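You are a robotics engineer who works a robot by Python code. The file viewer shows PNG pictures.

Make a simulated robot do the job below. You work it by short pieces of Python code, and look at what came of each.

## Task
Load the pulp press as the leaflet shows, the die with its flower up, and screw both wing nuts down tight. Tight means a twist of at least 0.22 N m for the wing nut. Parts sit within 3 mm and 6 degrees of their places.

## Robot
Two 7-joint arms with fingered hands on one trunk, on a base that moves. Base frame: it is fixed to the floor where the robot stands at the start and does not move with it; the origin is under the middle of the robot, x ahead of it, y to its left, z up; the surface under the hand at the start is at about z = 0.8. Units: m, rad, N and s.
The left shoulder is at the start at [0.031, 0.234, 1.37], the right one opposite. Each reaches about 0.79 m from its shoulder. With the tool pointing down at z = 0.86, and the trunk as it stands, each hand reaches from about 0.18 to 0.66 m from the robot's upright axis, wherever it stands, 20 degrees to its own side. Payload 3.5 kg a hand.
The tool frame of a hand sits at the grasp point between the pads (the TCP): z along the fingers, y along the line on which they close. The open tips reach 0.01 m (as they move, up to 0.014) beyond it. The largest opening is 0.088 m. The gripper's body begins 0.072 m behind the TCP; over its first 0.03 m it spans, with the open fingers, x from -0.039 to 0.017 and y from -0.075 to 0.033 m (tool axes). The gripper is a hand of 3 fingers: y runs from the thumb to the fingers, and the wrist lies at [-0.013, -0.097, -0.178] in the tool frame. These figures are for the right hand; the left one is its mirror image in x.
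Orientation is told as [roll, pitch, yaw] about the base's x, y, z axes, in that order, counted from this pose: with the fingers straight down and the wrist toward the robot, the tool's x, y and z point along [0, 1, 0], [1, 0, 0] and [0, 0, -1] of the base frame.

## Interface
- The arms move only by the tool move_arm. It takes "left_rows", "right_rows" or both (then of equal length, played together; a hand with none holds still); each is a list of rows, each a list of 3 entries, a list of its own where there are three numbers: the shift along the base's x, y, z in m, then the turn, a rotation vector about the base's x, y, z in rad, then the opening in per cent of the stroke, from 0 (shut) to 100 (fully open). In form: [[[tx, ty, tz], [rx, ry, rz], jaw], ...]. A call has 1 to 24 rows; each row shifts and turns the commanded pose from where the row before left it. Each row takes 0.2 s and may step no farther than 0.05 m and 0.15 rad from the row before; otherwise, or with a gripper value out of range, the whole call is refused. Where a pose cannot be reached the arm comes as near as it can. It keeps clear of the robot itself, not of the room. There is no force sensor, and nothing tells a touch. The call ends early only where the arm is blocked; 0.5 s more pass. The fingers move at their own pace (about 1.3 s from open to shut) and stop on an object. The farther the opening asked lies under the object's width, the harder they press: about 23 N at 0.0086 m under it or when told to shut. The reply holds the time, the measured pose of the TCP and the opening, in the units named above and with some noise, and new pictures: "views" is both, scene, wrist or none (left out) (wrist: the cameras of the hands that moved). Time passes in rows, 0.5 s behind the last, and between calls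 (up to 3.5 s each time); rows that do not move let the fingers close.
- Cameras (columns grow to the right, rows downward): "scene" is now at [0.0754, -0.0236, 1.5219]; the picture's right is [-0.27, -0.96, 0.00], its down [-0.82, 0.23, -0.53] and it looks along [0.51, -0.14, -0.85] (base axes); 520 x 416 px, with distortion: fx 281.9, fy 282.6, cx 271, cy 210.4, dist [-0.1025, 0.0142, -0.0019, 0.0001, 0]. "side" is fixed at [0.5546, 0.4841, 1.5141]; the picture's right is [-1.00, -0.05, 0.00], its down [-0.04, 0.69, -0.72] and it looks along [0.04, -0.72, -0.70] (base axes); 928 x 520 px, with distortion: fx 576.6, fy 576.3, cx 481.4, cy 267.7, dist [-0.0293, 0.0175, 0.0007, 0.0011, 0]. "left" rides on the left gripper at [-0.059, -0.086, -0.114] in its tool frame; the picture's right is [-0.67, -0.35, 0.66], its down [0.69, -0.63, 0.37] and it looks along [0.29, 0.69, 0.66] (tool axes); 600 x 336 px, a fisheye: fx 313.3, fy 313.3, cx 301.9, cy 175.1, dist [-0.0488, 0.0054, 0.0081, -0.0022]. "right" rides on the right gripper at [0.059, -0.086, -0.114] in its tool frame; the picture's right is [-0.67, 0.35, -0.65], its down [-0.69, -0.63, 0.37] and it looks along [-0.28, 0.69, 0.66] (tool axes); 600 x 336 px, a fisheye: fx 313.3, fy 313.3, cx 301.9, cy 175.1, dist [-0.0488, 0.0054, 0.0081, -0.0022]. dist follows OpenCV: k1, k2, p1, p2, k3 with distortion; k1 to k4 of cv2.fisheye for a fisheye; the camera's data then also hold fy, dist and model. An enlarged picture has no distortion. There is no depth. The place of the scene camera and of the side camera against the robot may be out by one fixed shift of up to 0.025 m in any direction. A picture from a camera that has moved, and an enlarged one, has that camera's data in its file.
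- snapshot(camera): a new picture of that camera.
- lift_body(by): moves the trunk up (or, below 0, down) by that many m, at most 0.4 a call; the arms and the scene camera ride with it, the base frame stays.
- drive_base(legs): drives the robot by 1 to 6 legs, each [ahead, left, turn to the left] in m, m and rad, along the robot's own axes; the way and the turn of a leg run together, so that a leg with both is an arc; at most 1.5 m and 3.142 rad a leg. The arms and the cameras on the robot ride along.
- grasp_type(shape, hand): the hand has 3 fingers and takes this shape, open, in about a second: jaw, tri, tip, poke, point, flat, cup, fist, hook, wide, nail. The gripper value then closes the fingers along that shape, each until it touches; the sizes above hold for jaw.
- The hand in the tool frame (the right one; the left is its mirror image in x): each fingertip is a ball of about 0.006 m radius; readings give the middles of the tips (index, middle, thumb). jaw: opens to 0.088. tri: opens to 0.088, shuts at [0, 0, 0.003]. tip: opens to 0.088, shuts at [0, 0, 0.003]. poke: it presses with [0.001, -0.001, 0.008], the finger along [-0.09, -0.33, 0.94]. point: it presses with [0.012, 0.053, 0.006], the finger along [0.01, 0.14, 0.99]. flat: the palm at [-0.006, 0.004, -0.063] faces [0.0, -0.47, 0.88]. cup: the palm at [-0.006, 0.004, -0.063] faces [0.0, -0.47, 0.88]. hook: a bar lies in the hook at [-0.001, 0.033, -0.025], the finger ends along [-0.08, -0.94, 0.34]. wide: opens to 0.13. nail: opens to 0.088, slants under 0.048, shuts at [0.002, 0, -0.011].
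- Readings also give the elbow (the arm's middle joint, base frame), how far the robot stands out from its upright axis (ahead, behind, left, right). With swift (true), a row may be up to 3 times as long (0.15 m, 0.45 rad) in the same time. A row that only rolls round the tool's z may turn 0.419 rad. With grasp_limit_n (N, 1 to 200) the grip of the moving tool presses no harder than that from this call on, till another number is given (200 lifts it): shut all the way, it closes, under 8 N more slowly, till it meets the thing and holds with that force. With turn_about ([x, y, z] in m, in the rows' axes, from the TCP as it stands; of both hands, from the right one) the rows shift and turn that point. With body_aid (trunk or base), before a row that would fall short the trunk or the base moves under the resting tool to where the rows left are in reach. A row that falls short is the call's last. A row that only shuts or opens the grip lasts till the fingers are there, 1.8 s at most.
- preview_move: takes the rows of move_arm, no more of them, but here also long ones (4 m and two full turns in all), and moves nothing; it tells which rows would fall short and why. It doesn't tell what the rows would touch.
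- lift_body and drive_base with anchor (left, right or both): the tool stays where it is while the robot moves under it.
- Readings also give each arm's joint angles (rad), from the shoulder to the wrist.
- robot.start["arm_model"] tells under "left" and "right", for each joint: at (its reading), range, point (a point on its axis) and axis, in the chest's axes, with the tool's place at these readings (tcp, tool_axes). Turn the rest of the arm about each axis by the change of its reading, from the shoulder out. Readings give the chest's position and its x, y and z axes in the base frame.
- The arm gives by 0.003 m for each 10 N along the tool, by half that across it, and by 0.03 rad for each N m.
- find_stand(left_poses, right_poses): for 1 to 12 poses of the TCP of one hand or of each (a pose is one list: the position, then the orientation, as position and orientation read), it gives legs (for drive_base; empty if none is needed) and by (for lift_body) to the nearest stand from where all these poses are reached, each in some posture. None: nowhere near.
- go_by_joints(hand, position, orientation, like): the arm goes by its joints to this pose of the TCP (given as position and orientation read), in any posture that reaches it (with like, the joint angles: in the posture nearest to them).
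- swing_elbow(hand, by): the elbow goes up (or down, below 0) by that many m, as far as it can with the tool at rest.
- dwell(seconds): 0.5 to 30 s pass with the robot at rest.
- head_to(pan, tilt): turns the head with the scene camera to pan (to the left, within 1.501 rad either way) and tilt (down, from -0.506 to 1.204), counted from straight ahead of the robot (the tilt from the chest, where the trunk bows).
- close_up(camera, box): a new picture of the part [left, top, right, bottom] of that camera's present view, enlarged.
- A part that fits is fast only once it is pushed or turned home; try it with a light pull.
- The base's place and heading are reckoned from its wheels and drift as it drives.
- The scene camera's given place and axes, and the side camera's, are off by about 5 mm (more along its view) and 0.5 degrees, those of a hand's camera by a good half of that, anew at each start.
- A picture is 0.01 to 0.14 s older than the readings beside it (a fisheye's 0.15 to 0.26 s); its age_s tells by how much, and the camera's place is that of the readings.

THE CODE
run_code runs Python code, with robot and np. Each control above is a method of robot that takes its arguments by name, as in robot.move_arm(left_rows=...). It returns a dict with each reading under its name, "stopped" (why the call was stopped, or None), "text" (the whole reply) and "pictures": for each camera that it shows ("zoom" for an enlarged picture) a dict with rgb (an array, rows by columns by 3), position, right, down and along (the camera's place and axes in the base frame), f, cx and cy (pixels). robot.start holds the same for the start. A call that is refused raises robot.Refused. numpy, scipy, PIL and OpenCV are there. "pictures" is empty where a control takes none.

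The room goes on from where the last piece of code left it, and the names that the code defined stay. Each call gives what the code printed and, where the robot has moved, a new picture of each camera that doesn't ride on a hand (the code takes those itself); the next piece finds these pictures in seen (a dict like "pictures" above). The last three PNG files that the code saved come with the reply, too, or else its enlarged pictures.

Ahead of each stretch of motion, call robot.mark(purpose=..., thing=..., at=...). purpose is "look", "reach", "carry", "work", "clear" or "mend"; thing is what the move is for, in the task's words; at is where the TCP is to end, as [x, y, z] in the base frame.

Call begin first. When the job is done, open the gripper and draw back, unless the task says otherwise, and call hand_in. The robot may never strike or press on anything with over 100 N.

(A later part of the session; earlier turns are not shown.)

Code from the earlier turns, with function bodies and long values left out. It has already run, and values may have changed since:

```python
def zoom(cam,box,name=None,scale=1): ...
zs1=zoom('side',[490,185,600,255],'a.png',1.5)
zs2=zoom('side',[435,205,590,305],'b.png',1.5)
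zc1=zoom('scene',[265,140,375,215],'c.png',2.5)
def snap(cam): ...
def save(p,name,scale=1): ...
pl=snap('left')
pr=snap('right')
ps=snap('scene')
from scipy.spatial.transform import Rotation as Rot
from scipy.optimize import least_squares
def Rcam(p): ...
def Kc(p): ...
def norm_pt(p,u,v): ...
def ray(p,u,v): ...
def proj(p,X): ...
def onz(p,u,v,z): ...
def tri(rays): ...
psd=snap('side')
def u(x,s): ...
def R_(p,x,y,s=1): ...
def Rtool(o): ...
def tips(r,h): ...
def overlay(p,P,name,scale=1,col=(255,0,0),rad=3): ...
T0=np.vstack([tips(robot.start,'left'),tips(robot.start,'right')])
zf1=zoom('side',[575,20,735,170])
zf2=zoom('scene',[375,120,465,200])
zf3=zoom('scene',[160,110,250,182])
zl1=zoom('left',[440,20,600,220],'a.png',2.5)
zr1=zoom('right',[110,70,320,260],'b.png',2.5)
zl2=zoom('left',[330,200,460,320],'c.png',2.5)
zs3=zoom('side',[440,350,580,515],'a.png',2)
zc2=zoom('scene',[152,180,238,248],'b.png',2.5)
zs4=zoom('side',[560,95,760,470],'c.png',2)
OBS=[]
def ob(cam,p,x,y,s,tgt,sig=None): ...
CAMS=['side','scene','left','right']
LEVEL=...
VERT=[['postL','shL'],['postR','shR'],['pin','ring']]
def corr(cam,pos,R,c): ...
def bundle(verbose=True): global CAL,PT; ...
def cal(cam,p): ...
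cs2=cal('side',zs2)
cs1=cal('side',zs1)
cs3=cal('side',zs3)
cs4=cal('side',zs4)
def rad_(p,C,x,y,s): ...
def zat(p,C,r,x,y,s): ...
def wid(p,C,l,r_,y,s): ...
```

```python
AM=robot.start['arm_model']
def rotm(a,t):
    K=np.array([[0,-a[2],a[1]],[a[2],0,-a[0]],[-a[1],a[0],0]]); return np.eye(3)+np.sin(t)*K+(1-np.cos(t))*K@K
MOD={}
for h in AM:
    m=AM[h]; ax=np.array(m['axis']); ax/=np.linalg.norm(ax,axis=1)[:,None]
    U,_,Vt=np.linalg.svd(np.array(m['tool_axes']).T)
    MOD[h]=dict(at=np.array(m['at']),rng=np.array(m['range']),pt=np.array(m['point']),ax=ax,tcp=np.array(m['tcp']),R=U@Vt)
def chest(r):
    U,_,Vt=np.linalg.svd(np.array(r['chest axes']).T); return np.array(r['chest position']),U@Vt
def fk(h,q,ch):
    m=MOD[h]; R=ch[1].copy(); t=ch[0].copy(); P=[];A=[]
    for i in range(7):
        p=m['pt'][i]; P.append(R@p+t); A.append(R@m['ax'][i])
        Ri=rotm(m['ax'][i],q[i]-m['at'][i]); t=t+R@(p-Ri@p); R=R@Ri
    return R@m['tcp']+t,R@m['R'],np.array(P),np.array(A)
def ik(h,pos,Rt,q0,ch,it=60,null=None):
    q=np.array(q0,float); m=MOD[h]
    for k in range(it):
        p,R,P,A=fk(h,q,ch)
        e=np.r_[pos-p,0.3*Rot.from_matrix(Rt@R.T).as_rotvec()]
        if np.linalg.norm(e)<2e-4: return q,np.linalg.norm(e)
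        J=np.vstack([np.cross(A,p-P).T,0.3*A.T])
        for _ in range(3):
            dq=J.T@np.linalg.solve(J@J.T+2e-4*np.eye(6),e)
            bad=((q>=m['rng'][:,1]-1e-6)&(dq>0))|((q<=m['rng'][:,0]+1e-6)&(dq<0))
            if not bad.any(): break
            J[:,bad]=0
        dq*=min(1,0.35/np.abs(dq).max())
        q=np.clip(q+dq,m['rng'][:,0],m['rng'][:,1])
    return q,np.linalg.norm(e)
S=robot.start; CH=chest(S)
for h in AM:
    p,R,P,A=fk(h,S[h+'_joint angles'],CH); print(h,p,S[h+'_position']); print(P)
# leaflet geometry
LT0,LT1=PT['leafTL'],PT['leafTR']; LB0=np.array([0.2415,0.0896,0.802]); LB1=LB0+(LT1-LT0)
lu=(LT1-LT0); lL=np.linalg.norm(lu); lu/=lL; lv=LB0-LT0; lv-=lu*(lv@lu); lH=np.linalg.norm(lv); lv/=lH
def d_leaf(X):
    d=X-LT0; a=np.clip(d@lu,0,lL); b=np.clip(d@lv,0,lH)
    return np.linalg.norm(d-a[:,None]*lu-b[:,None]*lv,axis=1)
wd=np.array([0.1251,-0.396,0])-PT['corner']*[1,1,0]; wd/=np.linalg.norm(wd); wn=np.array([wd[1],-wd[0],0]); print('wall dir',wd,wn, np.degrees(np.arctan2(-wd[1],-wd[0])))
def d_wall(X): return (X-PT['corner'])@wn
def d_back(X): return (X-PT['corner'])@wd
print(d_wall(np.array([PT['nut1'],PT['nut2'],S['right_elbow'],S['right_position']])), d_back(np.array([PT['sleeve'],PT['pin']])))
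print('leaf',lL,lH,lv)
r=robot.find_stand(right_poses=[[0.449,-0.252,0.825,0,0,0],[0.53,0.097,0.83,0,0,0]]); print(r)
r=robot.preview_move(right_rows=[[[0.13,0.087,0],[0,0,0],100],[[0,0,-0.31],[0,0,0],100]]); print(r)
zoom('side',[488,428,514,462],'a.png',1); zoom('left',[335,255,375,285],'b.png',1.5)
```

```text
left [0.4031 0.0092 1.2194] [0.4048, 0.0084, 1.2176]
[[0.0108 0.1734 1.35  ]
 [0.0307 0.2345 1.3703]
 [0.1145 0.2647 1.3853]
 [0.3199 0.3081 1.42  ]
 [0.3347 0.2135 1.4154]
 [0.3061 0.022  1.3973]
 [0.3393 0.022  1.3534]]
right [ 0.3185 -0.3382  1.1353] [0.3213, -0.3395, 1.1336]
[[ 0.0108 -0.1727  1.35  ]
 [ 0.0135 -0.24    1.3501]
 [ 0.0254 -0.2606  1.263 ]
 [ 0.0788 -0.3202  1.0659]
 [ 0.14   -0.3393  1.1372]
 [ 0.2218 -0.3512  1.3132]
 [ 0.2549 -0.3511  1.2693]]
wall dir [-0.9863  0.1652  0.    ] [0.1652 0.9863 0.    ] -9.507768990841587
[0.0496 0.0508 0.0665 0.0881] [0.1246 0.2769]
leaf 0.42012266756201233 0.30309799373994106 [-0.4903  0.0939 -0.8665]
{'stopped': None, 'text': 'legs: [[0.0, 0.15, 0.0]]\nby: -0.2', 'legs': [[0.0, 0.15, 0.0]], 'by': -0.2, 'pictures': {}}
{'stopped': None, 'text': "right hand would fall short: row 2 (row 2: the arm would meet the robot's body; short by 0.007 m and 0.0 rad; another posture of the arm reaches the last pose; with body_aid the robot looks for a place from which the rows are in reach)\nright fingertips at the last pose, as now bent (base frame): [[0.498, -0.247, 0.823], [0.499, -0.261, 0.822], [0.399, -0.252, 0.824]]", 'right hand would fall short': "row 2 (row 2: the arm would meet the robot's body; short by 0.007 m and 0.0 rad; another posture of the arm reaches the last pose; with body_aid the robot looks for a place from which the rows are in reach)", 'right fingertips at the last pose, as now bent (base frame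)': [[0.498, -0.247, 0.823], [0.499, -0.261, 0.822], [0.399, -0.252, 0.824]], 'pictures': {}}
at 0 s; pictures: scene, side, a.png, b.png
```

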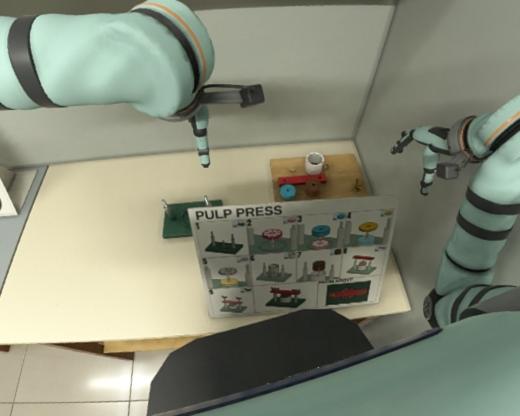

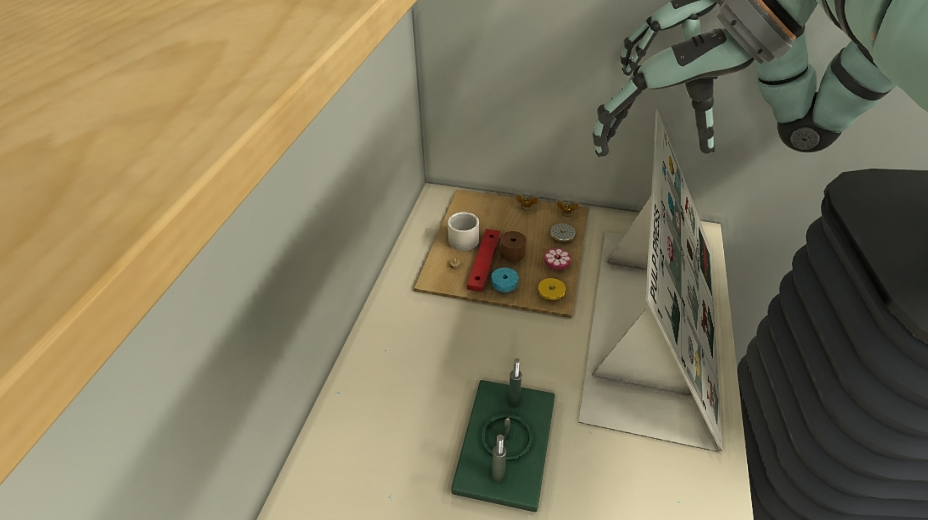

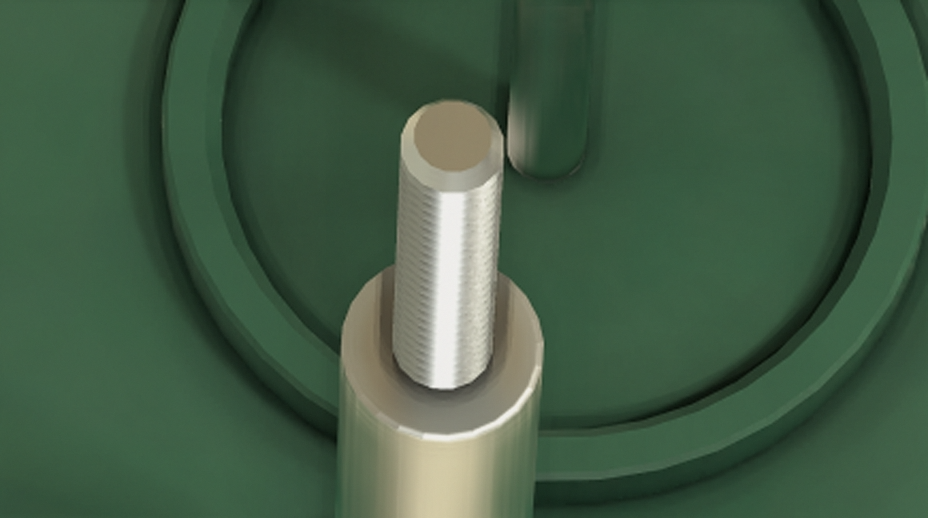

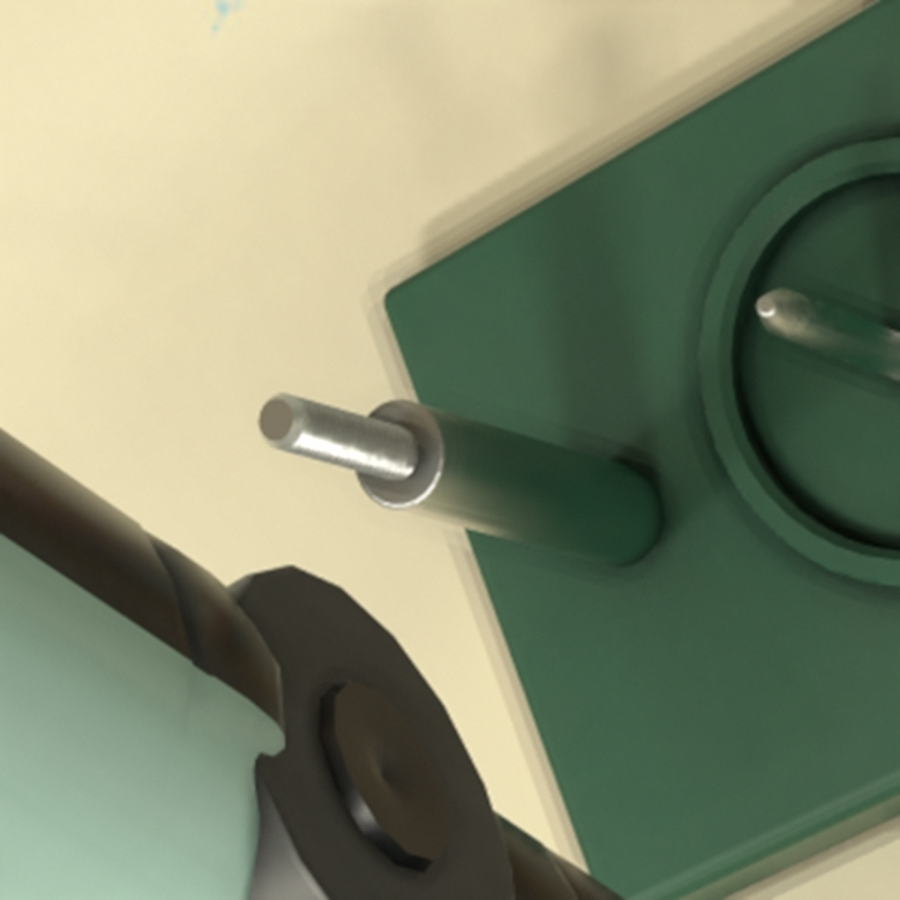

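```python
import time
csd=cal('side',psd); cpl=cal('left',pl); cps=cal('scene',ps); cpr=cal('right',pr)
# shelf edge: line along the back wall
def edge2(rs):
    A=[];b=[]
    for o,d in rs:
        o2=np.array([(o-PT['corner'])@wd,o[2]]); d2=np.array([d@wd,d[2]]); n=np.array([-d2[1],d2[0]])/np.linalg.norm(d2); A.append(n);b.append(n@o2)
    return np.linalg.lstsq(np.array(A),np.array(b),rcond=None)[0]
print('shelf lower edge (dist from back wall,z)',edge2([ray(csd,200,245),ray(csd,380,40),R_(cpl,135,130,2),R_(cpl,90,280,2)]))
print('shelf upper edge',edge2([ray(csd,200,183),ray(csd,370,15),R_(cpl,60,100,2),R_(cpl,20,220,2)]))
print('body top front corners',tri([R_(cs4,1450,262,2),R_(cps,828,773,2.5)]),tri([R_(cs4,1628,578,2),R_(cps,492,848,2.5)]))
def fkb(h,Q,ch):
    m=MOD[h]; N=len(Q); R=np.tile(ch[1],(N,1,1)); t=np.tile(ch[0],(N,1)) if np.ndim(ch[0])==1 else ch[0].copy(); P=[];A=[]
    for i in range(7):
        p=m['pt'][i]; a=m['ax'][i]; Rp=R@p; P.append(Rp+t); A.append(R@a)
        K=np.array([[0,-a[2],a[1]],[a[2],0,-a[0]],[-a[1],a[0],0]]); th=Q[:,i]-m['at'][i]
        Ri=np.eye(3)+np.sin(th)[:,None,None]*K+(1-np.cos(th))[:,None,None]*(K@K)
        R=R@Ri; t=t+Rp-R@p
    return R@m['tcp']+t,R@m['R'],np.stack(P,1),np.stack(A,1)
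def ikb(h,pos,Rt,Q,ch,it=40,margin=0.03):
    m=MOD[h]; lo,hi=m['rng'][:,0]+margin,m['rng'][:,1]-margin; Q=np.clip(Q.copy(),lo,hi)
    for k in range(it+1):
        p,R,P,A=fkb(h,Q,ch)
        e=np.concatenate([pos-p,0.3*Rot.from_matrix(Rt@R.transpose(0,2,1)).as_rotvec()],1)
        if k==it: break
        J=np.concatenate([np.cross(A,p[:,None]-P),0.3*A],2).transpose(0,2,1).copy()
        for _ in range(2):
            dq=(J.transpose(0,2,1)@np.linalg.solve(J@J.transpose(0,2,1)+2e-4*np.eye(6),e[:,:,None]))[:,:,0]
            bad=((Q>=hi-1e-6)&(dq>0))|((Q<=lo+1e-6)&(dq<0)); J=J*(~bad)[:,None,:]
        dq*=np.minimum(1,0.5/np.abs(dq).max(1).clip(1e-9))[:,None]
        Q=np.clip(Q+dq,lo,hi)
    return Q,np.linalg.norm(e,axis=1)
HS=np.array([[0,0.04,0,0.012],[0,0.04,-0.04,0.016],[0,0.013,-0.075,0.022],[-0.01,-0.03,-0.1,0.03],[-0.013,-0.064,-0.134,0.042],[0,-0.04,0,0.008],[0,-0.045,-0.06,0.014],[0.059,-0.09,-0.12,0.025]])
def spheres(h,Q,ch):
    p,R,P,A=fkb(h,Q,ch); L=[];r=[]
    for i,j,n,rr in [(1,3,6,0.048),(3,4,3,0.043),(4,5,7,0.042),(5,6,2,0.042)]:
        for s in np.linspace(0,1,n): L.append(P[:,i]*(1-s)+P[:,j]*s); r.append(rr)
    for s in HS:
        v=s[:3]*([1,1,1] if h=='right' else [-1,1,1]); L.append(p+R@v); r.append(s[3])
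    return np.stack(L,1),np.array(r),P
def clear(h,Q,ch,det=False):
    X,r,P=spheres(h,Q,ch); N,M,_=X.shape; F=X.reshape(-1,3)
    dl=(d_leaf(F).reshape(N,M)-r).min(1); dw=(d_wall(F).reshape(N,M)-r).min(1); db=(d_back(F).reshape(N,M)-r).min(1)
    return np.stack([dl,dw,db],1) if det else np.minimum(np.minimum(dl,dw),db)
rng=np.random.default_rng(0)
def sols(h,pos,o,ch,N=150):
    m=MOD[h]; Q=rng.uniform(m['rng'][:,0],m['rng'][:,1],(N,7))
    Q,e=ikb(h,np.array(pos),Rtool(o) if np.ndim(o)==1 else o,Q,ch); return Q[e<1e-3]
def CHs(dx,dy,dz,th=0):
    Rz=Rot.from_euler('z',th).as_matrix(); return (Rz@CH[0]+[dx,dy,dz],Rz@CH[1])
t=time.time()
TG=dict(die=[0.449,-0.252,0.823],sieve=[0.436,-0.327,0.821],sleeve=[0.6175,-0.305,0.845],nut2=[0.425,-0.395,0.83],nut1=[0.503,-0.409,0.83],pin=[0.5304,0.0974,0.83],postL=[0.54,0.1525,0.91])
YAW=np.arange(-150,181,30)-10
print(YAW)
for dy,dz in [(0,-0.1),(0,-0.2),(0.08,-0.1),(0.08,-0.2)]:
    print('stand',dy,dz); ch=CHs(0.165*dy,dy,dz)
    for n,pos in TG.items():
        row=[]
        for y in YAW:
            Q=sols('right',pos,[0,0,np.radians(y)],ch,80); row.append('%4d'%(1000*clear('right',Q,ch).max()) if len(Q) else '   .')
        print('%7s'%n,' '.join(row))
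print(time.time()-t)
```

```text
shelf lower edge (dist from back wall,z) [0.1931 1.3709]
shelf upper edge [0.2204 1.4147]
body top front corners (array([ 0.1415, -0.1229,  1.0814]), array([0.0007, 0.0007])) (array([0.1525, 0.0789, 1.0852]), array([0.0005, 0.0005]))
[-160 -130 -100  -70  -40  -10   20   50   80  110  140  170]
stand 0 -0.1
    die   62   60   38    9  -13  -19   -5   -1   26   43   66   51
  sieve   71   65   38   10  -14  -22  -19  -12  -19  -12   -2   34
 sleeve    .    .    .    .   74   68   54    .    .    .    .    .
   nut2   14    0   -5   -1  -31  -19  -50  -81  -88  -81  -70  -34
   nut1    .    0   -6   -1   13   -4  -51  -82    .    .    .    .
    pin    .    .    .    .    .  -34  -14    7    .    .    .    .
  postL    .    .    .    .    .    .   23   44    .    .    .    .
stand 0 -0.2
    die   69   60   36    7  -14  -23  -24  -11   21   19   59   50
  sieve   66   50   37    6  -18  -35  -18  -12  -19  -12   -2   34
 sleeve    .    .    .   61   74   51   42   36    .    .    .    .
   nut2   14    0   -5  -23  -27  -20  -50  -81  -88  -81  -70  -34
   nut1    .    0   -6   -1   13   -4  -51  -82  -89    .    .    .
    pin    .    .    .    .  -27  -27   -6   17   22    .    .    .
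  postL    .    .    .    .    .   31   22   44   40    .    .    .
stand 0.08 -0.1
    die   50   65   40    8  -17  -28  -12   16   46   63   60   53
  sieve   68   63   38    6  -22  -27   -9  -12  -19  -12   -2   34
 sleeve    .    .    .   52   74   68   69    .    .    .    .    .
   nut2   14    0   -5    0  -23   -3  -50  -81  -88    .    .    .
   nut1    .    .   -6   -1   13   -4  -51  -82    .    .    .    .
    pin    .    .    .    .   -4  -18    1   27   43    .    .    .
  postL    .    .    .    .   71   54   32   52   57    .    .    .
stand 0.08 -0.2
    die   71   61   35    2  -21  -30  -19    9   30   54   63   64
  sieve   60   57   29   -1  -26  -24   -6  -12  -19  -12   -2   34
 sleeve    .    .    .   70   74   68   66    2    .    .    .    .
   nut2   14    0   -5   -3  -18   -6  -50  -81  -88  -81  -70  -34
   nut1    .    0   -6   -1   13   -4  -51  -82    .    .    .    .
    pin    .    .    .   -2    2  -12    2   28   48   18    .    .
  postL    .    .    .    .   74   51   29   52   57   31    .    .
31.488632440567017
at 0 s; pictures: none, as the robot has not moved
```

```python
def setopen(w):
    a=w/2+0.006
    HS[0,1]=a; HS[1,1]=0.022+a*0.5; HS[5,1]=-a; HS[6,1]=-0.045
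TG=dict(die=([0.449,-0.252,0.823],0.062),sieve=([0.436,-0.327,0.821],0.062),sleeve=([0.6175,-0.305,0.845],0.07),bar=([0.577,-0.252,0.817],0.04),nut2=([0.425,-0.395,0.826],0.03),nut1=([0.503,-0.409,0.826],0.03),pin=([0.5304,0.0974,0.826],0.06),postR=([0.5217,0.0425,0.915],0.03))
YAW=np.array([-145,-130,-115,-100,-85,-70,-55,-40,-25,-10,20,35,50,65,80])
print('       ',' '.join('%4d'%y for y in YAW))
def table(h,ch,TG,YAW,N=60):
    for n,(pos,w) in TG.items():
        setopen(w); m=MOD[h]
        Q=rng.uniform(m['rng'][:,0],m['rng'][:,1],(N*len(YAW),7)); Rt=np.repeat([Rtool([0,0,np.radians(y)]) for y in YAW],N,0)
        Q,e=ikb(h,np.array(pos),Rt,Q,ch); c=clear(h,Q,ch); c[e>1e-3]=-9; c=c.reshape(-1,N).max(1)
        print('%7s'%n,' '.join('%4d'%(1000*x) if x>-1 else '   .' for x in c))
for dy,dz,th in [(0.12,-0.1,0),(0.12,-0.17,0),(0.16,-0.15,0),(0.2,-0.17,0),(0.16,-0.15,-0.166),(0.2,-0.15,0.1)]:
    print('stand',dy,dz,th); table('right',CHs(0.165*dy,dy,dz,th),TG,YAW)
```

```text
-145 -130 -115 -100  -85  -70  -55  -40  -25  -10   20   35   50   65   80
stand 0.12 -0.1 0
    die   70   58   54   38   22   -7   -7  -19  -27  -28  -18   -1   11   26   39
  sieve   65   47   51   35   19    2  -12  -31  -26  -25  -10    0  -12  -19  -19
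 sleeve    .    .    .    .    .   55   78   71   67   66   47    .    .    .    .
    bar    .    .    .    .   55   66   66   60   57   55   57   55   26    .    .
   nut2   11    6    3    2    3    0  -10  -17  -13   -3  -50  -68  -81  -88  -88
   nut1    .    .    2    1    2    5   10   17   12   -4  -51  -69    .    .    .
    pin    .    .    .    .    .    2   12    6   -6  -12    3   16   30   43   50
  postR    .    .   67   77   68   59   42   20    5    3   11   13   22   36   55
stand 0.12 -0.17 0
    die   67   62   52   36   15    4  -11  -23  -30  -32  -11    0   15   26   36
  sieve   62   57   36   30   13   -5  -16  -24  -25  -19   -4    0  -12  -19  -19
 sleeve    .    .    .    .   40   71   78   71   67   66   63   32    .    .    .
    bar    .    .    .   44   66   68   64   58   53   51   54   56   49   16    .
   nut2   11    6    3    2    3    1   -7  -14  -14   -3  -50  -68  -81  -88  -88
   nut1    .    5    2    1    2    5   10   17   12   -4  -51  -69  -82    .    .
    pin    .    .    .    .    4   20   -5   10   -3  -10    4   16   31   44   54
  postR    .   64   73   76   69   58   40   20    5    3   11   13   22   36   55
stand 0.16 -0.15 0
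    die   66   49   51    4   18    1  -13  -27  -32  -32   -8    3   15   27   34
  sieve   59   53   44   26   11   -4  -14  -26  -19  -18  -11    0  -12  -19  -19
 sleeve    .    .    .    .   24   67   78   71   67   66   44    .    .    .    .
    bar    .    .    .   42   44   67   56   56   51   47   50   50   31    .    .
   nut2   11    6    3    2    3    5  -10  -13  -13   -3  -50  -68  -81  -88  -88
   nut1    .    .    2    1    2    5   10   17   12   -4  -51  -69    .    .    .
    pin    .    .    .   29   33   38   32   18    3   -8   -1   18   32   48   58
  postR   75   91   92   85   77   60   40   20    5    3   11   13   22   36   55
stand 0.2 -0.17 0
    die   55   56   25    9    3   -3  -20  -28  -26  -22   -6    5   16   24   22
  sieve   51   47   36   21   10   -2   -8  -17  -17  -19   -6    0  -12  -19  -19
 sleeve    .    .    .    .   23   60   71   70   65   60    9    .    .    .    .
    bar    .    .    .   43   48   63   57   50   44   41   40   38    9    .    .
   nut2   11    6    3    2    3    6   -4  -13  -13   -3  -50  -68  -81  -87    .
   nut1    .    .    2    1    2    5   10   17   12   -4  -51    .    .    .    .
    pin    .    .   59   49   54   51   42   24    7   -7    3   18   33   48   59
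  postR  103   96   95   92   77   60   42   20    5    3   11   13   22   36   55
stand 0.16 -0.15 -0.166
    die   41   42   35   23    8   -4  -19  -31  -32  -34  -26  -11   -2    8   14
  sieve   32   35   28   18    2  -10  -24  -29  -31  -34  -11   -4  -12  -19  -19
 sleeve    .    .    .    .    .    .   16   38   40   31    .    .    .    .    .
    bar    .    .    .    .    5   35   38   37   34   32   24    3    .    .    .
   nut2   11    6    3    2   -1   -9  -18  -27  -13   -3  -50  -68  -81    .    .
   nut1    .    .    .    1    2    5   10    9    5   -4  -51    .    .    .    .
    pin    .    .    .    .    .    5   18   10   -6  -17   -6    5   18   28   33
  postR    .    .   53   66   67   57   39   20    5    3   11   13   22   36   55
stand 0.2 -0.15 0.1
    die   75   66   53   36   18    0  -13  -16  -20  -14    0   13   24   35   40
  sieve   65   52   45   31   19    8   -3   -7  -10   -9   -3    0  -12  -19  -19
 sleeve    .    .    .    .   65   85   78   71   67   66   49    .    .    .    .
    bar    .    .   41   71   82   77   57   60   54   46   54   55   37    .    .
   nut2   11    6    3    2    3    6    2   -5  -10   -3  -50  -68  -81  -88    .
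   nut1    .    .    2    1    2    5   10   17   12   -4  -51    .    .    .    .
    pin   -3   51   84   64   67   59   47   30    0   -1   12   24   41   56   71
  postR   98  116  109   93   77   60   42   20    5    3   11   13   22   36   55
at 0 s; pictures: none, as the robot has not moved
```

```python
zb1=zoom('scene',[0,280,200,416],'a.png',2.2)
zb2=zoom('scene',[300,260,460,380],'b.png',2)
zb3=zoom('side',[680,150,928,520],'c.png',1.5)
for n,(x,y) in dict(edgeL=(2,862),edge2=(520,838),wood1=(260,855),wood2=(260,880),wood3=(440,874),br1=(335,897),br2=(100,860),tile=(325,1005),tile2=(40,1005)).items():
    print(n,[onz(cps,u(x,2.5),u(y,2.5),z)[:2] for z in (0.8,0.7,0.4,0.1,0)])
```

```text
edgeL [array([0.2977, 0.6401]), array([0.3288, 0.7306]), array([0.4222, 1.0022]), array([0.5155, 1.2738]), array([0.5467, 1.3643])]
edge2 [array([0.2059, 0.1096]), array([0.2242, 0.1261]), array([0.2791, 0.1756]), array([0.334 , 0.2251]), array([0.3523, 0.2415])]
wood1 [array([0.2491, 0.3625]), array([0.2734, 0.4143]), array([0.3465, 0.5697]), array([0.4195, 0.725 ]), array([0.4438, 0.7768])]
wood2 [array([0.2256, 0.3629]), array([0.2467, 0.4147]), array([0.3098, 0.5702]), array([0.373 , 0.7257]), array([0.3941, 0.7776])]
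wood3 [array([0.1919, 0.1893]), array([0.2083, 0.217 ]), array([0.2574, 0.2998]), array([0.3064, 0.3826]), array([0.3228, 0.4103])]
br1 [array([0.1943, 0.2904]), array([0.211 , 0.3322]), array([0.261 , 0.4573]), array([0.3111, 0.5825]), array([0.3278, 0.6243])]
br2 [array([0.2787, 0.5303]), array([0.3071, 0.6055]), array([0.3925, 0.8311]), array([0.4779, 1.0567]), array([0.5064, 1.1319])]
tile [array([0.1043, 0.3063]), array([0.1084, 0.3503]), array([0.1209, 0.4821]), array([0.1333, 0.6139]), array([0.1374, 0.6579])]
tile2 [array([0.1557, 0.5808]), array([0.167, 0.663]), array([0.2009, 0.9098]), array([0.2348, 1.1565]), array([0.2461, 1.2387])]
at 0 s; pictures: a.png, b.png, c.png
```

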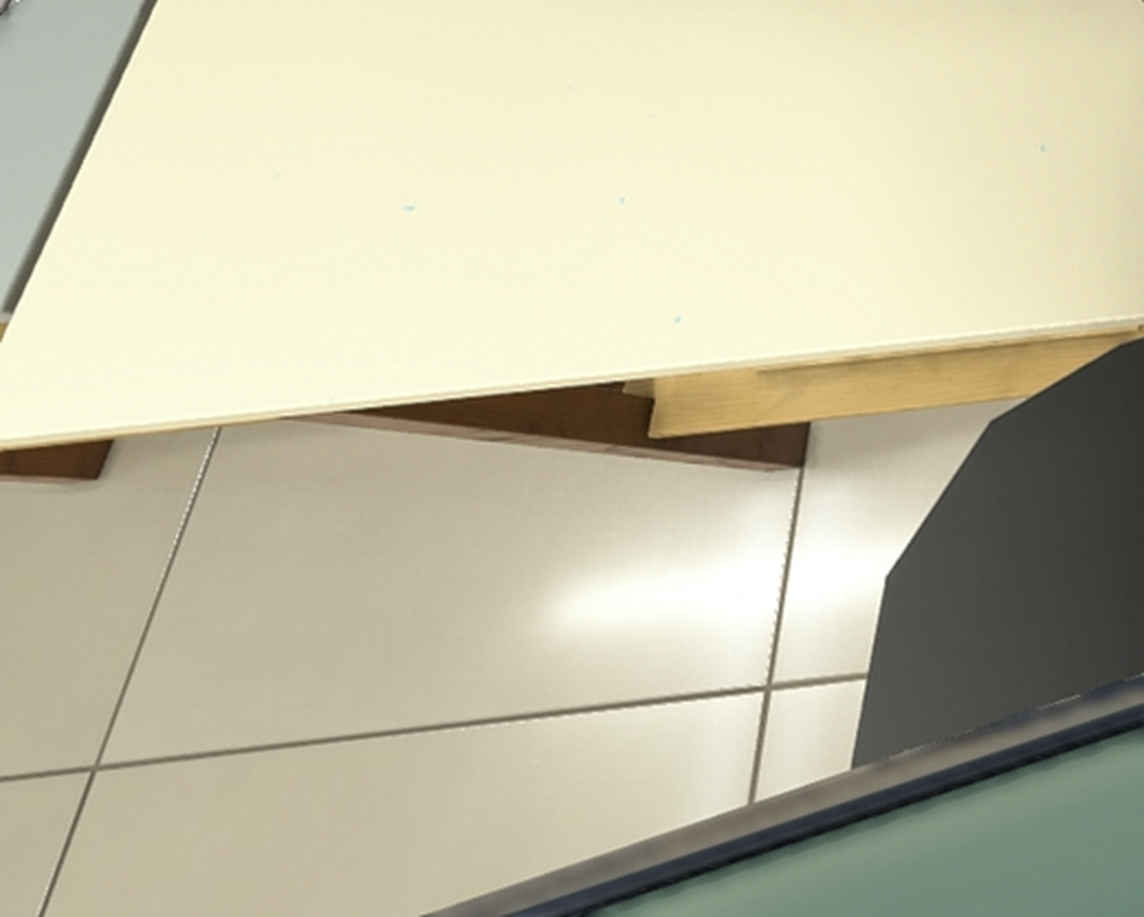

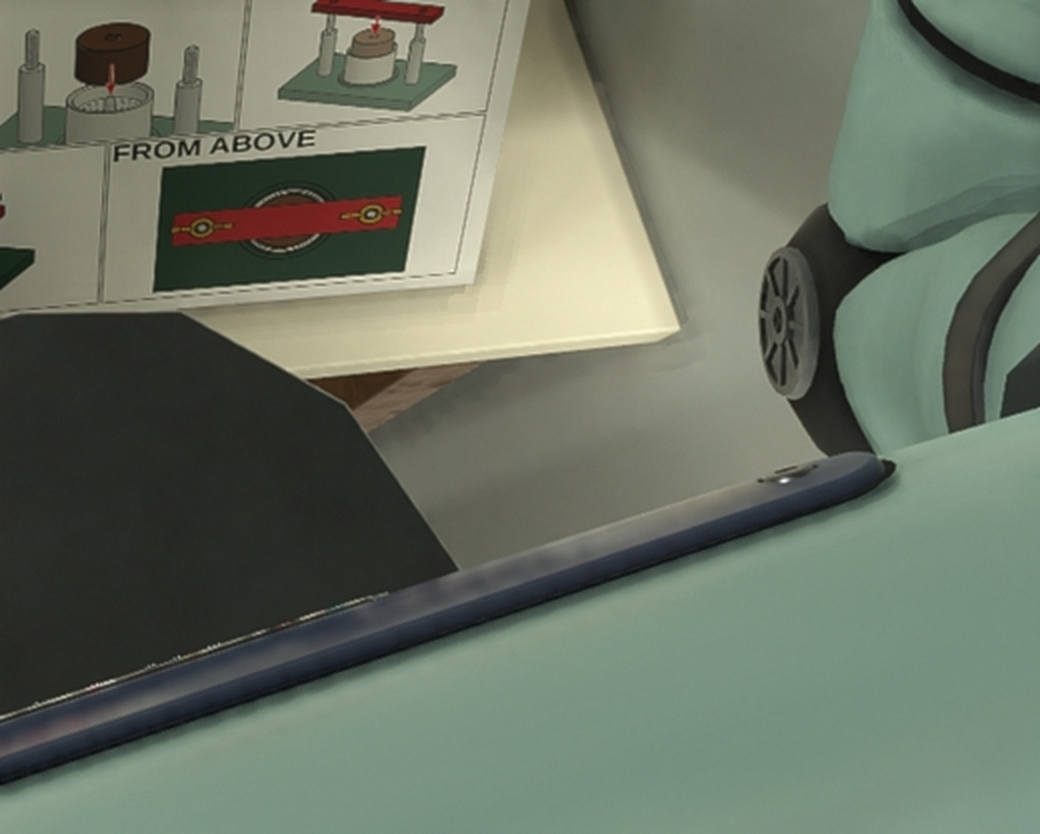

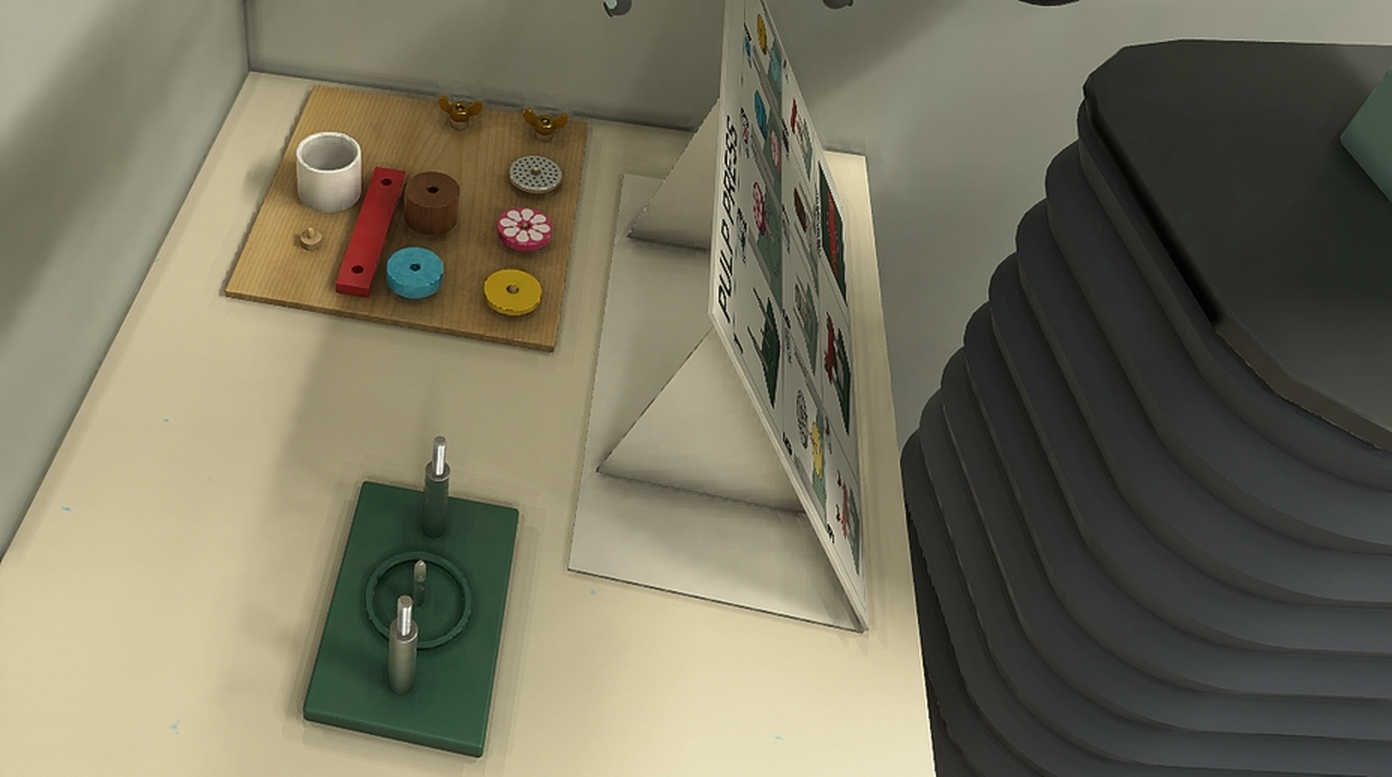

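```python
czb1=cal('scene',zb1); czb2=cal('scene',zb2)
COL=np.array([onz(czb1,u(x,2.2),u(y,2.2),1.083) for x,y in [(853,765),(886,578),(992,422),(1125,343)]]+[onz(czb2,u(x,2),u(y,2),1.083) for x,y in [(20,313),(180,312),(346,402),(458,570)]])
print(COL)
TE=np.array([0.2132,0.1138,0.8])
def colclear(dx,dy,th): return ((COL@Rot.from_euler('z',th).as_matrix().T+[dx,dy,0]-TE)@wd).min()
for s in [(0,0,0),(0.033,0.2,0),(0.033,0.2,0.1),(0.033,0.2,0.2),(0.033,0.2,0.3),(0.033,0.2,0.5),(0.033,0.2,-0.166)]: print(s,colclear(*s))
for dx,dy,dz,th in [(0.02,0.17,-0.12,0.2),(0.02,0.2,-0.12,0.35),(0.02,0.15,-0.12,0.5)]:
    print('stand',dx,dy,dz,th,colclear(dx,dy,th)); print('       ',' '.join('%4d'%y for y in YAW)); table('right',CHs(dx,dy,dz,th),TG,YAW)
```

```text
[[ 0.0709  0.1605  1.083 ]
 [ 0.1109  0.1507  1.083 ]
 [ 0.1423  0.1193  1.083 ]
 [ 0.1532  0.0787  1.083 ]
 [ 0.1533 -0.0821  1.083 ]
 [ 0.1427 -0.1215  1.083 ]
 [ 0.1116 -0.1531  1.083 ]
 [ 0.0704 -0.1627  1.083 ]]
(0, 0, 0) 0.02675740923607923
(0.033, 0.2, 0) 0.027246991052690763
(0.033, 0.2, 0.1) 0.022393930287675404
(0.033, 0.2, 0.2) 0.015280560124346348
(0.033, 0.2, 0.3) 0.009932545118719448
(0.033, 0.2, 0.5) 0.0047281502170220405
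(0.033, 0.2, -0.166) 0.038713596992464294
stand 0.02 0.17 -0.12 0.2 0.023146541715923792
        -145 -130 -115 -100  -85  -70  -55  -40  -25  -10   20   35   50   65   80
    die   86   77   59   45   27   -3  -11  -20  -20  -14    0   12   27   40   48
  sieve   75   68   56   38   18    2   -1   -6   -8   -7   -5    0  -12  -19  -19
 sleeve    .    .    .   27   65   87   78   71   67   66   70   16    .    .    .
    bar    .    .   60   88   95   89   79   71   66   63   68   70   63    9    .
   nut2   11    6    3    2    3    6    4   -3   -7   -3  -50  -68  -81  -88    .
   nut1    .    5    2    1    2    5   10   17   12   -4  -51  -69    .    .    .
    pin    .    .   62   83   58   58   47   30   14    1   15   27   46   61   77
  postR  122  118  109   93   77   60   42   20    5    3   11   13   22   36   55
stand 0.02 0.2 -0.12 0.35 0.020759371039720007
        -145 -130 -115 -100  -85  -70  -55  -40  -25  -10   20   35   50   65   80
    die   93   82   65   47   27    8   -1   -5  -19   -2   10   22   34   35   51
  sieve   75   68   59   45   31   18    9    3    0    0    9    0  -12  -19  -19
 sleeve    .    .    .   39   65   87   78   71   67   66   70   16    .    .    .
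    bar    .   51   67   88  107   97   85   77   70   68   74   78   71   24    .
   nut2   11    6    3    2    3    6   11    4   -1   -3  -50  -68  -81  -88    .
   nut1    .    5    2    1    2    5   10   17   12   -4  -51    .    .    .    .
    pin   88  107  116  119   88   44   57   29   21    7   19   34   51   70   86
  postR  122  120  109   93   77   60   42   20    5    3   11   13   22   36   55
stand 0.02 0.15 -0.12 0.5 0.009290505024276438
        -145 -130 -115 -100  -85  -70  -55  -40  -25  -10   20   35   50   65   80
    die  109   95   78   58   37   18   -2   -2    0    5   21   33   39   47   56
  sieve   75   68   64   53   38   20   17   13    9    9   15    0  -12  -19  -19
 sleeve    .    3   18   39   65   87   78   71   67   66   70   52   39    .    .
    bar   42   51   67   88  113  115  102   91   85   82   93   97   84   77   77
   nut2   11    6    3    2    3    6   11   13    1   -3  -50  -68  -81  -88  -88
   nut1   10    5    2    1    2    5   10   17   12   -4  -51  -69  -82    .    .
    pin  108  108  113  114   94   75   51   35   26   15   28   42   59   78   97
  postR  122  120  109   93   77   60   42   20    5    3   11   13   22   36   55
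at 0 s; pictures: none, as the robot has not moved
```

```python
cz=cal('side',zb3)
overlay(cz,np.array([[c[0],c[1],z] for c in COL for z in np.arange(1.083,0.5,-0.04)]),'a.png',1.5)
ST=(0.015,0.19,-0.12,0.3); ch=CHs(*ST); print(colclear(ST[0],ST[1],ST[3]), fk('right',S['right_joint angles'],ch)[2][1])
def listsol(h,pos,yaw,w,ch,N=400,thr=0.0,nmax=5):
    setopen(w); Q=sols(h,pos,[0,0,np.radians(yaw)],ch,N); c=clear(h,Q,ch,True); P=fkb(h,Q,ch)[2]
    key=[(int(np.sign(q[5])),int(np.sign(q[4])),int(np.sign(q[2]))) for q in Q]
    for k in sorted(set(key)):
        I=[i for i in range(len(Q)) if key[i]==k and c[i,0]>thr]
        if not I: continue
        I=sorted(I,key=lambda i:P[i,3,1]); I=[I[j] for j in np.unique(np.linspace(0,len(I)-1,nmax).astype(int))]
        for i in I: print('  ',k,Q[i].round(2),'elb',P[i,3].round(3),'cl',(1000*c[i]).round(0))
for n,yaw in [('die',-115),('pin',-55),('nut2',-100),('sleeve',-55)]:
    print(n,yaw); listsol('right',TG[n][0],yaw,TG[n][1],ch,thr=0.0,nmax=4)
```

```text
0.026033469559259143 [ 0.0988 -0.0353  1.2301]
die -115
   (-1, -1, 1) [ 1.43  0.22  2.53  1.55 -2.07 -0.61  1.49] elb [0.399 0.05  1.182] cl [ 42. 140. 194.]
   (-1, -1, 1) [ 1.41  0.18  2.48  1.55 -1.96 -0.66  1.45] elb [0.395 0.057 1.172] cl [ 35. 140. 194.]
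   (-1, -1, 1) [ 1.39  0.15  2.44  1.56 -1.88 -0.7   1.42] elb [0.391 0.062 1.163] cl [ 29. 140. 194.]
   (-1, -1, 1) [ 1.29  0.05  2.27  1.56 -1.63 -0.86  1.37] elb [0.375 0.075 1.132] cl [  2. 140. 194.]
   (-1, 1, -1) [ 0.44  1.34 -1.01  1.56  1.68 -1.92 -2.94] elb [ 0.27  -0.276  1.161] cl [  1.  95. 194.]
   (-1, 1, -1) [ 0.81  1.4  -1.55  1.57  1.74 -1.65 -2.97] elb [ 0.303 -0.26   1.205] cl [ 32. 115. 194.]
   (-1, 1, -1) [ 0.81  1.4  -1.55  1.57  1.74 -1.65 -2.97] elb [ 0.303 -0.26   1.205] cl [ 32. 115. 194.]
   (-1, 1, -1) [ 0.81  1.4  -1.55  1.57  1.74 -1.65 -2.97] elb [ 0.303 -0.26   1.205] cl [ 32. 115. 194.]
   (1, -1, -1) [ 0.45  1.34 -1.02  1.56 -2.69  1.92 -1.03] elb [ 0.271 -0.276  1.162] cl [  2.  95. 194.]
   (1, -1, -1) [ 0.82  1.4  -1.57  1.57 -2.39  1.64 -0.82] elb [ 0.304 -0.26   1.206] cl [ 33. 116. 194.]
   (1, -1, -1) [ 1.35  1.27 -2.37  1.56 -1.96  1.23 -0.6 ] elb [ 0.355 -0.208  1.256] cl [ 60. 140. 194.]
   (1, -1, -1) [ 1.44  1.2  -2.54  1.55 -1.83  1.11 -0.56] elb [ 0.368 -0.189  1.264] cl [ 64. 140. 194.]
   (1, 1, 1) [ 1.44  0.22  2.54  1.55  0.76  0.61 -1.97] elb [0.399 0.05  1.182] cl [ 42. 140. 194.]
   (1, 1, 1) [ 1.43  0.21  2.52  1.55  0.78  0.62 -1.99] elb [0.398 0.052 1.179] cl [ 41. 140. 194.]
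   (1, 1, 1) [ 1.42  0.2   2.51  1.55  0.8   0.63 -2.  ] elb [0.397 0.053 1.177] cl [ 39. 140. 194.]
   (1, 1, 1) [ 1.29  0.05  2.27  1.56  1.07  0.86 -2.22] elb [0.375 0.076 1.131] cl [  1. 140. 194.]
pin -55
   (-1, -1, 1) [ 0.37 -0.24  0.12  1.48 -0.24 -1.93  1.82] elb [0.196 0.075 0.964] cl [  3. 306. 233.]
   (-1, -1, 1) [ 0.38 -0.29  0.19  1.48 -0.33 -1.87  1.75] elb [0.191 0.088 0.969] cl [ 13. 306. 233.]
   (-1, -1, 1) [ 0.4  -0.34  0.26  1.48 -0.42 -1.81  1.69] elb [0.187 0.101 0.974] cl [ 22. 306. 233.]
   (-1, -1, 1) [ 0.4  -0.37  0.29  1.48 -0.45 -1.78  1.67] elb [0.185 0.106 0.976] cl [ 26. 306. 233.]
   (1, -1, -1) [ 1.16  0.7  -1.66  1.51 -2.83  1.86 -1.23] elb [ 0.4   -0.066  1.156] cl [ 15. 314. 233.]
   (1, -1, -1) [ 1.24  0.69 -1.78  1.51 -2.71  1.77 -1.13] elb [ 0.406 -0.055  1.174] cl [ 19. 314. 233.]
   (1, -1, -1) [ 1.52  0.56 -2.22  1.5  -2.27  1.39 -0.84] elb [0.414 0.003 1.233] cl [ 40. 316. 233.]
   (1, -1, -1) [ 1.69  0.38 -2.54  1.49 -1.92  1.07 -0.67] elb [0.403 0.063 1.264] cl [ 55. 317. 233.]
   (1, 1, 1) [ 0.37 -0.23  0.12  1.48  1.65  1.94 -2.57] elb [0.196 0.074 0.964] cl [  3. 306. 233.]
   (1, 1, 1) [ 0.38 -0.26  0.14  1.48  1.64  1.91 -2.58] elb [0.194 0.079 0.966] cl [  7. 306. 233.]
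   (1, 1, 1) [ 0.38 -0.29  0.19  1.48  1.62  1.87 -2.58] elb [0.191 0.087 0.968] cl [ 12. 306. 233.]
   (1, 1, 1) [ 0.4  -0.36  0.27  1.48  1.59  1.79 -2.58] elb [0.186 0.104 0.975] cl [ 24. 306. 233.]
nut2 -100
   (-1, -1, 1) [ 1.28  0.56  2.54  1.44 -1.62 -0.39  0.5 ] elb [ 0.404 -0.064  1.17 ] cl [ 46.   2. 215.]
   (-1, -1, 1) [ 1.28  0.56  2.54  1.44 -1.62 -0.39  0.5 ] elb [ 0.404 -0.064  1.17 ] cl [ 46.   2. 215.]
   (-1, -1, 1) [ 1.27  0.56  2.53  1.44 -1.6  -0.4   0.5 ] elb [ 0.404 -0.063  1.168] cl [ 46.   2. 215.]
   (-1, -1, 1) [ 1.17  0.43  2.35  1.44 -1.34 -0.61  0.54] elb [ 0.393 -0.041  1.129] cl [ 18.   2. 215.]
   (-1, 1, -1) [ 0.31  1.58 -1.15  1.45  1.41 -1.29  2.73] elb [ 0.234 -0.306  1.215] cl [  3.   2. 215.]
   (-1, 1, -1) [ 1.25  1.47 -2.49  1.44  1.54 -0.85  2.78] elb [ 0.309 -0.256  1.262] cl [ 34.   2. 215.]
   (-1, 1, -1) [ 1.27  1.46 -2.52  1.44  1.55 -0.83  2.78] elb [ 0.312 -0.254  1.263] cl [ 35.   2. 215.]
   (-1, 1, -1) [ 1.28  1.46 -2.54  1.44  1.55 -0.83  2.78] elb [ 0.313 -0.253  1.263] cl [ 36.   2. 215.]
   (1, -1, -1) [ 0.3   1.57 -1.14  1.45 -2.46  1.3  -1.14] elb [ 0.233 -0.306  1.214] cl [  2.   2. 215.]
   (1, -1, -1) [ 1.03  1.56 -2.13  1.45 -2.19  1.   -0.9 ] elb [ 0.285 -0.276  1.251] cl [ 26.   2. 215.]
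   (1, -1, -1) [ 1.26  1.47 -2.5   1.44 -2.04  0.85 -0.8 ] elb [ 0.31  -0.256  1.262] cl [ 35.   2. 215.]
   (1, -1, -1) [ 1.28  1.45 -2.54  1.44 -2.02  0.83 -0.79] elb [ 0.313 -0.253  1.263] cl [ 36.   2. 215.]
   (1, 1, 1) [ 1.28  0.56  2.53  1.44  1.33  0.4  -2.84] elb [ 0.404 -0.064  1.169] cl [ 46.   2. 215.]
   (1, 1, 1) [ 1.27  0.56  2.53  1.44  1.33  0.4  -2.84] elb [ 0.404 -0.063  1.168] cl [ 46.   2. 215.]
   (1, 1, 1) [ 1.26  0.54  2.5   1.44  1.36  0.43 -2.86] elb [ 0.403 -0.06   1.163] cl [ 44.   2. 215.]
   (1, 1, 1) [ 1.21  0.48  2.42  1.44  1.43  0.52 -2.9 ] elb [ 0.399 -0.049  1.146] cl [ 33.   2. 215.]
sleeve -55
   (-1, -1, 1) [ 1.35  0.51  2.53  1.08 -1.47 -0.37 -0.15] elb [ 0.409 -0.042  1.184] cl [ 77. 125.  79.]
   (-1, -1, 1) [ 1.35  0.51  2.53  1.08 -1.47 -0.37 -0.15] elb [ 0.409 -0.041  1.183] cl [ 77. 125.  79.]
   (-1, -1, 1) [ 1.3   0.45  2.4   1.09 -1.32 -0.47 -0.11] elb [ 0.406 -0.031  1.166] cl [ 58. 125.  79.]
   (-1, -1, 1) [ 1.17  0.33  2.11  1.09 -1.05 -0.68  0.04] elb [ 0.392 -0.017  1.125] cl [ 15. 125.  79.]
   (-1, 1, -1) [ 0.51  1.23 -0.85  1.09  1.08 -1.15  1.83] elb [ 0.292 -0.254  1.144] cl [ 16. 120.  79.]
   (-1, 1, -1) [ 0.98  1.31 -1.75  1.1   1.3  -0.85  1.99] elb [ 0.331 -0.234  1.207] cl [ 76. 125.  79.]
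   (-1, 1, -1) [ 1.35  1.16 -2.53  1.08  1.52 -0.51  2.08] elb [ 0.371 -0.185  1.241] cl [109. 125.  79.]
   (-1, 1, -1) [ 1.35  1.16 -2.54  1.08  1.52 -0.51  2.08] elb [ 0.371 -0.184  1.241] cl [109. 125.  79.]
   (1, -1, -1) [ 0.53  1.24 -0.9   1.09 -2.67  1.14 -1.92] elb [ 0.294 -0.254  1.148] cl [ 20. 120.  79.]
   (1, -1, -1) [ 0.73  1.31 -1.29  1.1  -2.48  1.01 -1.76] elb [ 0.31  -0.249  1.178] cl [ 49. 125.  79.]
   (1, -1, -1) [ 1.15  1.28 -2.07  1.09 -2.14  0.72 -1.48] elb [ 0.347 -0.218  1.224] cl [ 92. 125.  79.]
   (1, -1, -1) [ 1.35  1.15 -2.54  1.08 -1.88  0.51 -1.32] elb [ 0.371 -0.184  1.241] cl [109. 125.  79.]
   (1, 1, 1) [1.35 0.51 2.54 1.08 1.48 0.37 2.81] elb [ 0.409 -0.042  1.184] cl [ 77. 125.  79.]
   (1, 1, 1) [1.35 0.51 2.53 1.08 1.49 0.37 2.81] elb [ 0.409 -0.042  1.183] cl [ 77. 125.  79.]
   (1, 1, 1) [1.34 0.51 2.52 1.08 1.5  0.38 2.81] elb [ 0.409 -0.041  1.182] cl [ 75. 125.  79.]
   (1, 1, 1) [1.17 0.34 2.11 1.09 1.74 0.68 2.83] elb [ 0.392 -0.017  1.126] cl [ 16. 125.  79.]
at 0 s; pictures: a.png
```

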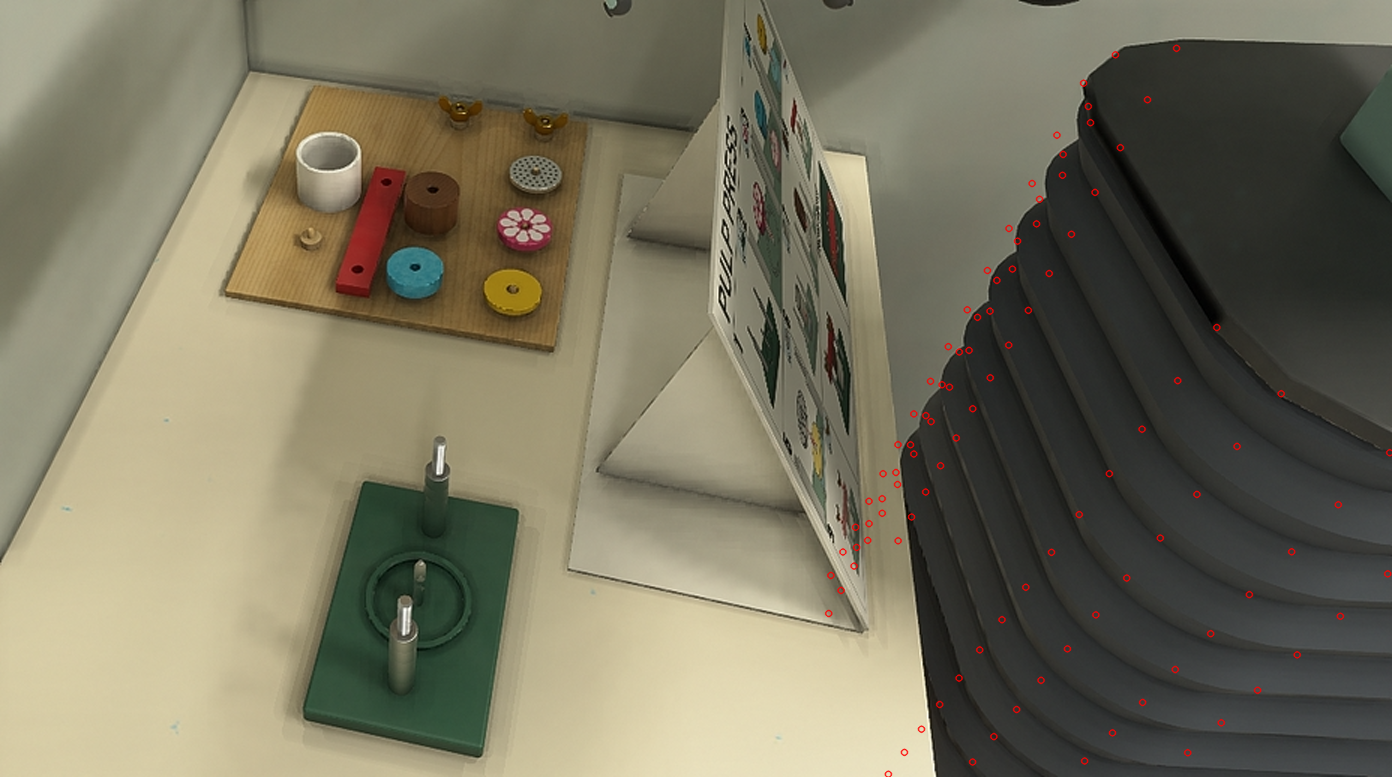

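```python
def ikq3(h,pos,Rt,q0,ch,q3):
    m=MOD[h]
    def f(x):
        q=np.r_[x[:2],q3,x[2:]]; p,R,_,_=fk(h,q,ch); return np.r_[pos-p,0.3*Rot.from_matrix(Rt@R.T).as_rotvec()]
    I=[0,1,3,4,5,6]; lo,hi=m['rng'][I,0],m['rng'][I,1]
    s=least_squares(f,np.clip(np.array(q0)[I],lo+1e-3,hi-1e-3),bounds=(lo,hi)); return np.r_[s.x[:2],q3,s.x[2:]],np.linalg.norm(s.fun)
def d_shelf(X):
    a=np.maximum(d_back(X)-0.225,0); b=np.maximum(1.36-X[:,2],0); return np.hypot(a,b)
def pathinfo(h,qa,qb,ch,qother=None,n=41,show=True):
    Q=qa+(qb-qa)*np.linspace(0,1,n)[:,None]; p,R,P,A=fkb(h,Q,ch); X,r,_=spheres(h,Q,ch)
    c=clear(h,Q,ch,True); sh=(d_shelf(X.reshape(-1,3)).reshape(n,-1)-r).min(1)
    d=p[-1]-p[0]; s=np.clip((p-p[0])@d/(d@d),0,1); dev=np.linalg.norm(p-p[0]-s[:,None]*d,axis=1)
    oth=np.ones(n)
    if qother is not None:
        Y,ry,_=spheres('left' if h=='right' else 'right',np.array([qother]),ch)
        oth=(np.linalg.norm(X[:,:,None]-Y[0][None,None],axis=3)-r[None,:,None]-ry[None,None]).min((1,2))
    if show:
        for i in range(0,n,4): print(p[i].round(3),'elb',P[i,3].round(3),'z',R[i][:,2].round(2),'cl',(1000*c[i]).round(0),'shelf %d dev %d other %d'%(1000*sh[i],1000*dev[i],1000*oth[i]))
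    return c.min(),sh.min(),dev.max(),min(p[0,2],p[-1,2])-p[:,2].min(),oth.min()
ch0=CHs(0.015,0.19,0,0.3); setopen(0.088)
qa=np.array(S['right_joint angles']); ql=np.array(S['left_joint angles'])
qb,e=ikq3('right',np.array([0.46,-0.245,1.12]),Rtool([0,0,np.radians(-115)]),[1.35,1.27,-2.3,1.56,-1.96,1.23,-0.6],ch0,-2.1); print(qb,e)
print(pathinfo('right',qa,qb,ch0,ql))
```

```text
[ 1.6373  1.6866 -2.1     1.8315 -2.2968  1.9241 -1.0556] 1.9751715991169454e-14
[ 0.419 -0.039  1.135] elb [ 0.185 -0.093  1.066] z [-0.  0. -1.] cl [ 63. 261. 306.] shelf 168 dev 0 other 208
[ 0.477 -0.081  1.186] elb [ 0.24  -0.107  1.092] z [ 0.17 -0.56 -0.81] cl [ 66. 256. 245.] shelf 118 dev 72 other 192
[ 0.495 -0.11   1.284] elb [ 0.288 -0.12   1.128] z [ 0.18 -0.94 -0.3 ] cl [ 44. 251. 219.] shelf 53 dev 166 other 139
[ 0.46  -0.102  1.397] elb [ 0.326 -0.133  1.171] z [-0.08 -0.96  0.27] cl [ 61. 244. 252.] shelf 27 dev 267 other 96
[ 0.377 -0.05   1.471] elb [ 0.353 -0.147  1.219] z [-0.51 -0.64  0.58] cl [106. 235. 329.] shelf 103 dev 338 other 70
[0.287 0.022 1.467] elb [ 0.368 -0.162  1.269] z [-0.87 -0.16  0.46] cl [157. 223. 337.] shelf 130 dev 361 other 70
[0.237 0.078 1.383] elb [ 0.37  -0.18   1.318] z [-0.97  0.24  0.03] cl [186. 206. 325.] shelf 107 dev 329 other 82
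[0.253 0.081 1.265] elb [ 0.361 -0.2    1.364] z [-0.78  0.44 -0.44] cl [137. 184. 306.] shelf 93 dev 242 other 120
[0.323 0.017 1.164] elb [ 0.341 -0.222  1.403] z [-0.46  0.42 -0.78] cl [ 86. 159. 270.] shelf 67 dev 115 other 195
[ 0.405 -0.101  1.116] elb [ 0.311 -0.246  1.431] z [-0.17  0.26 -0.95] cl [ 39. 131. 220.] shelf 46 dev 30 other 265
[ 0.46  -0.245  1.12 ] elb [ 0.274 -0.269  1.447] z [ 0.  0. -1.] cl [115. 102. 184.] shelf 38 dev 0 other 265
(np.float64(0.039284968262312966), np.float64(0.012250326464358214), np.float64(0.36197527272319713), np.float64(0.00718463826954685), np.float64(0.06711371621191517))
at 0 s; pictures: none, as the robot has not moved
```

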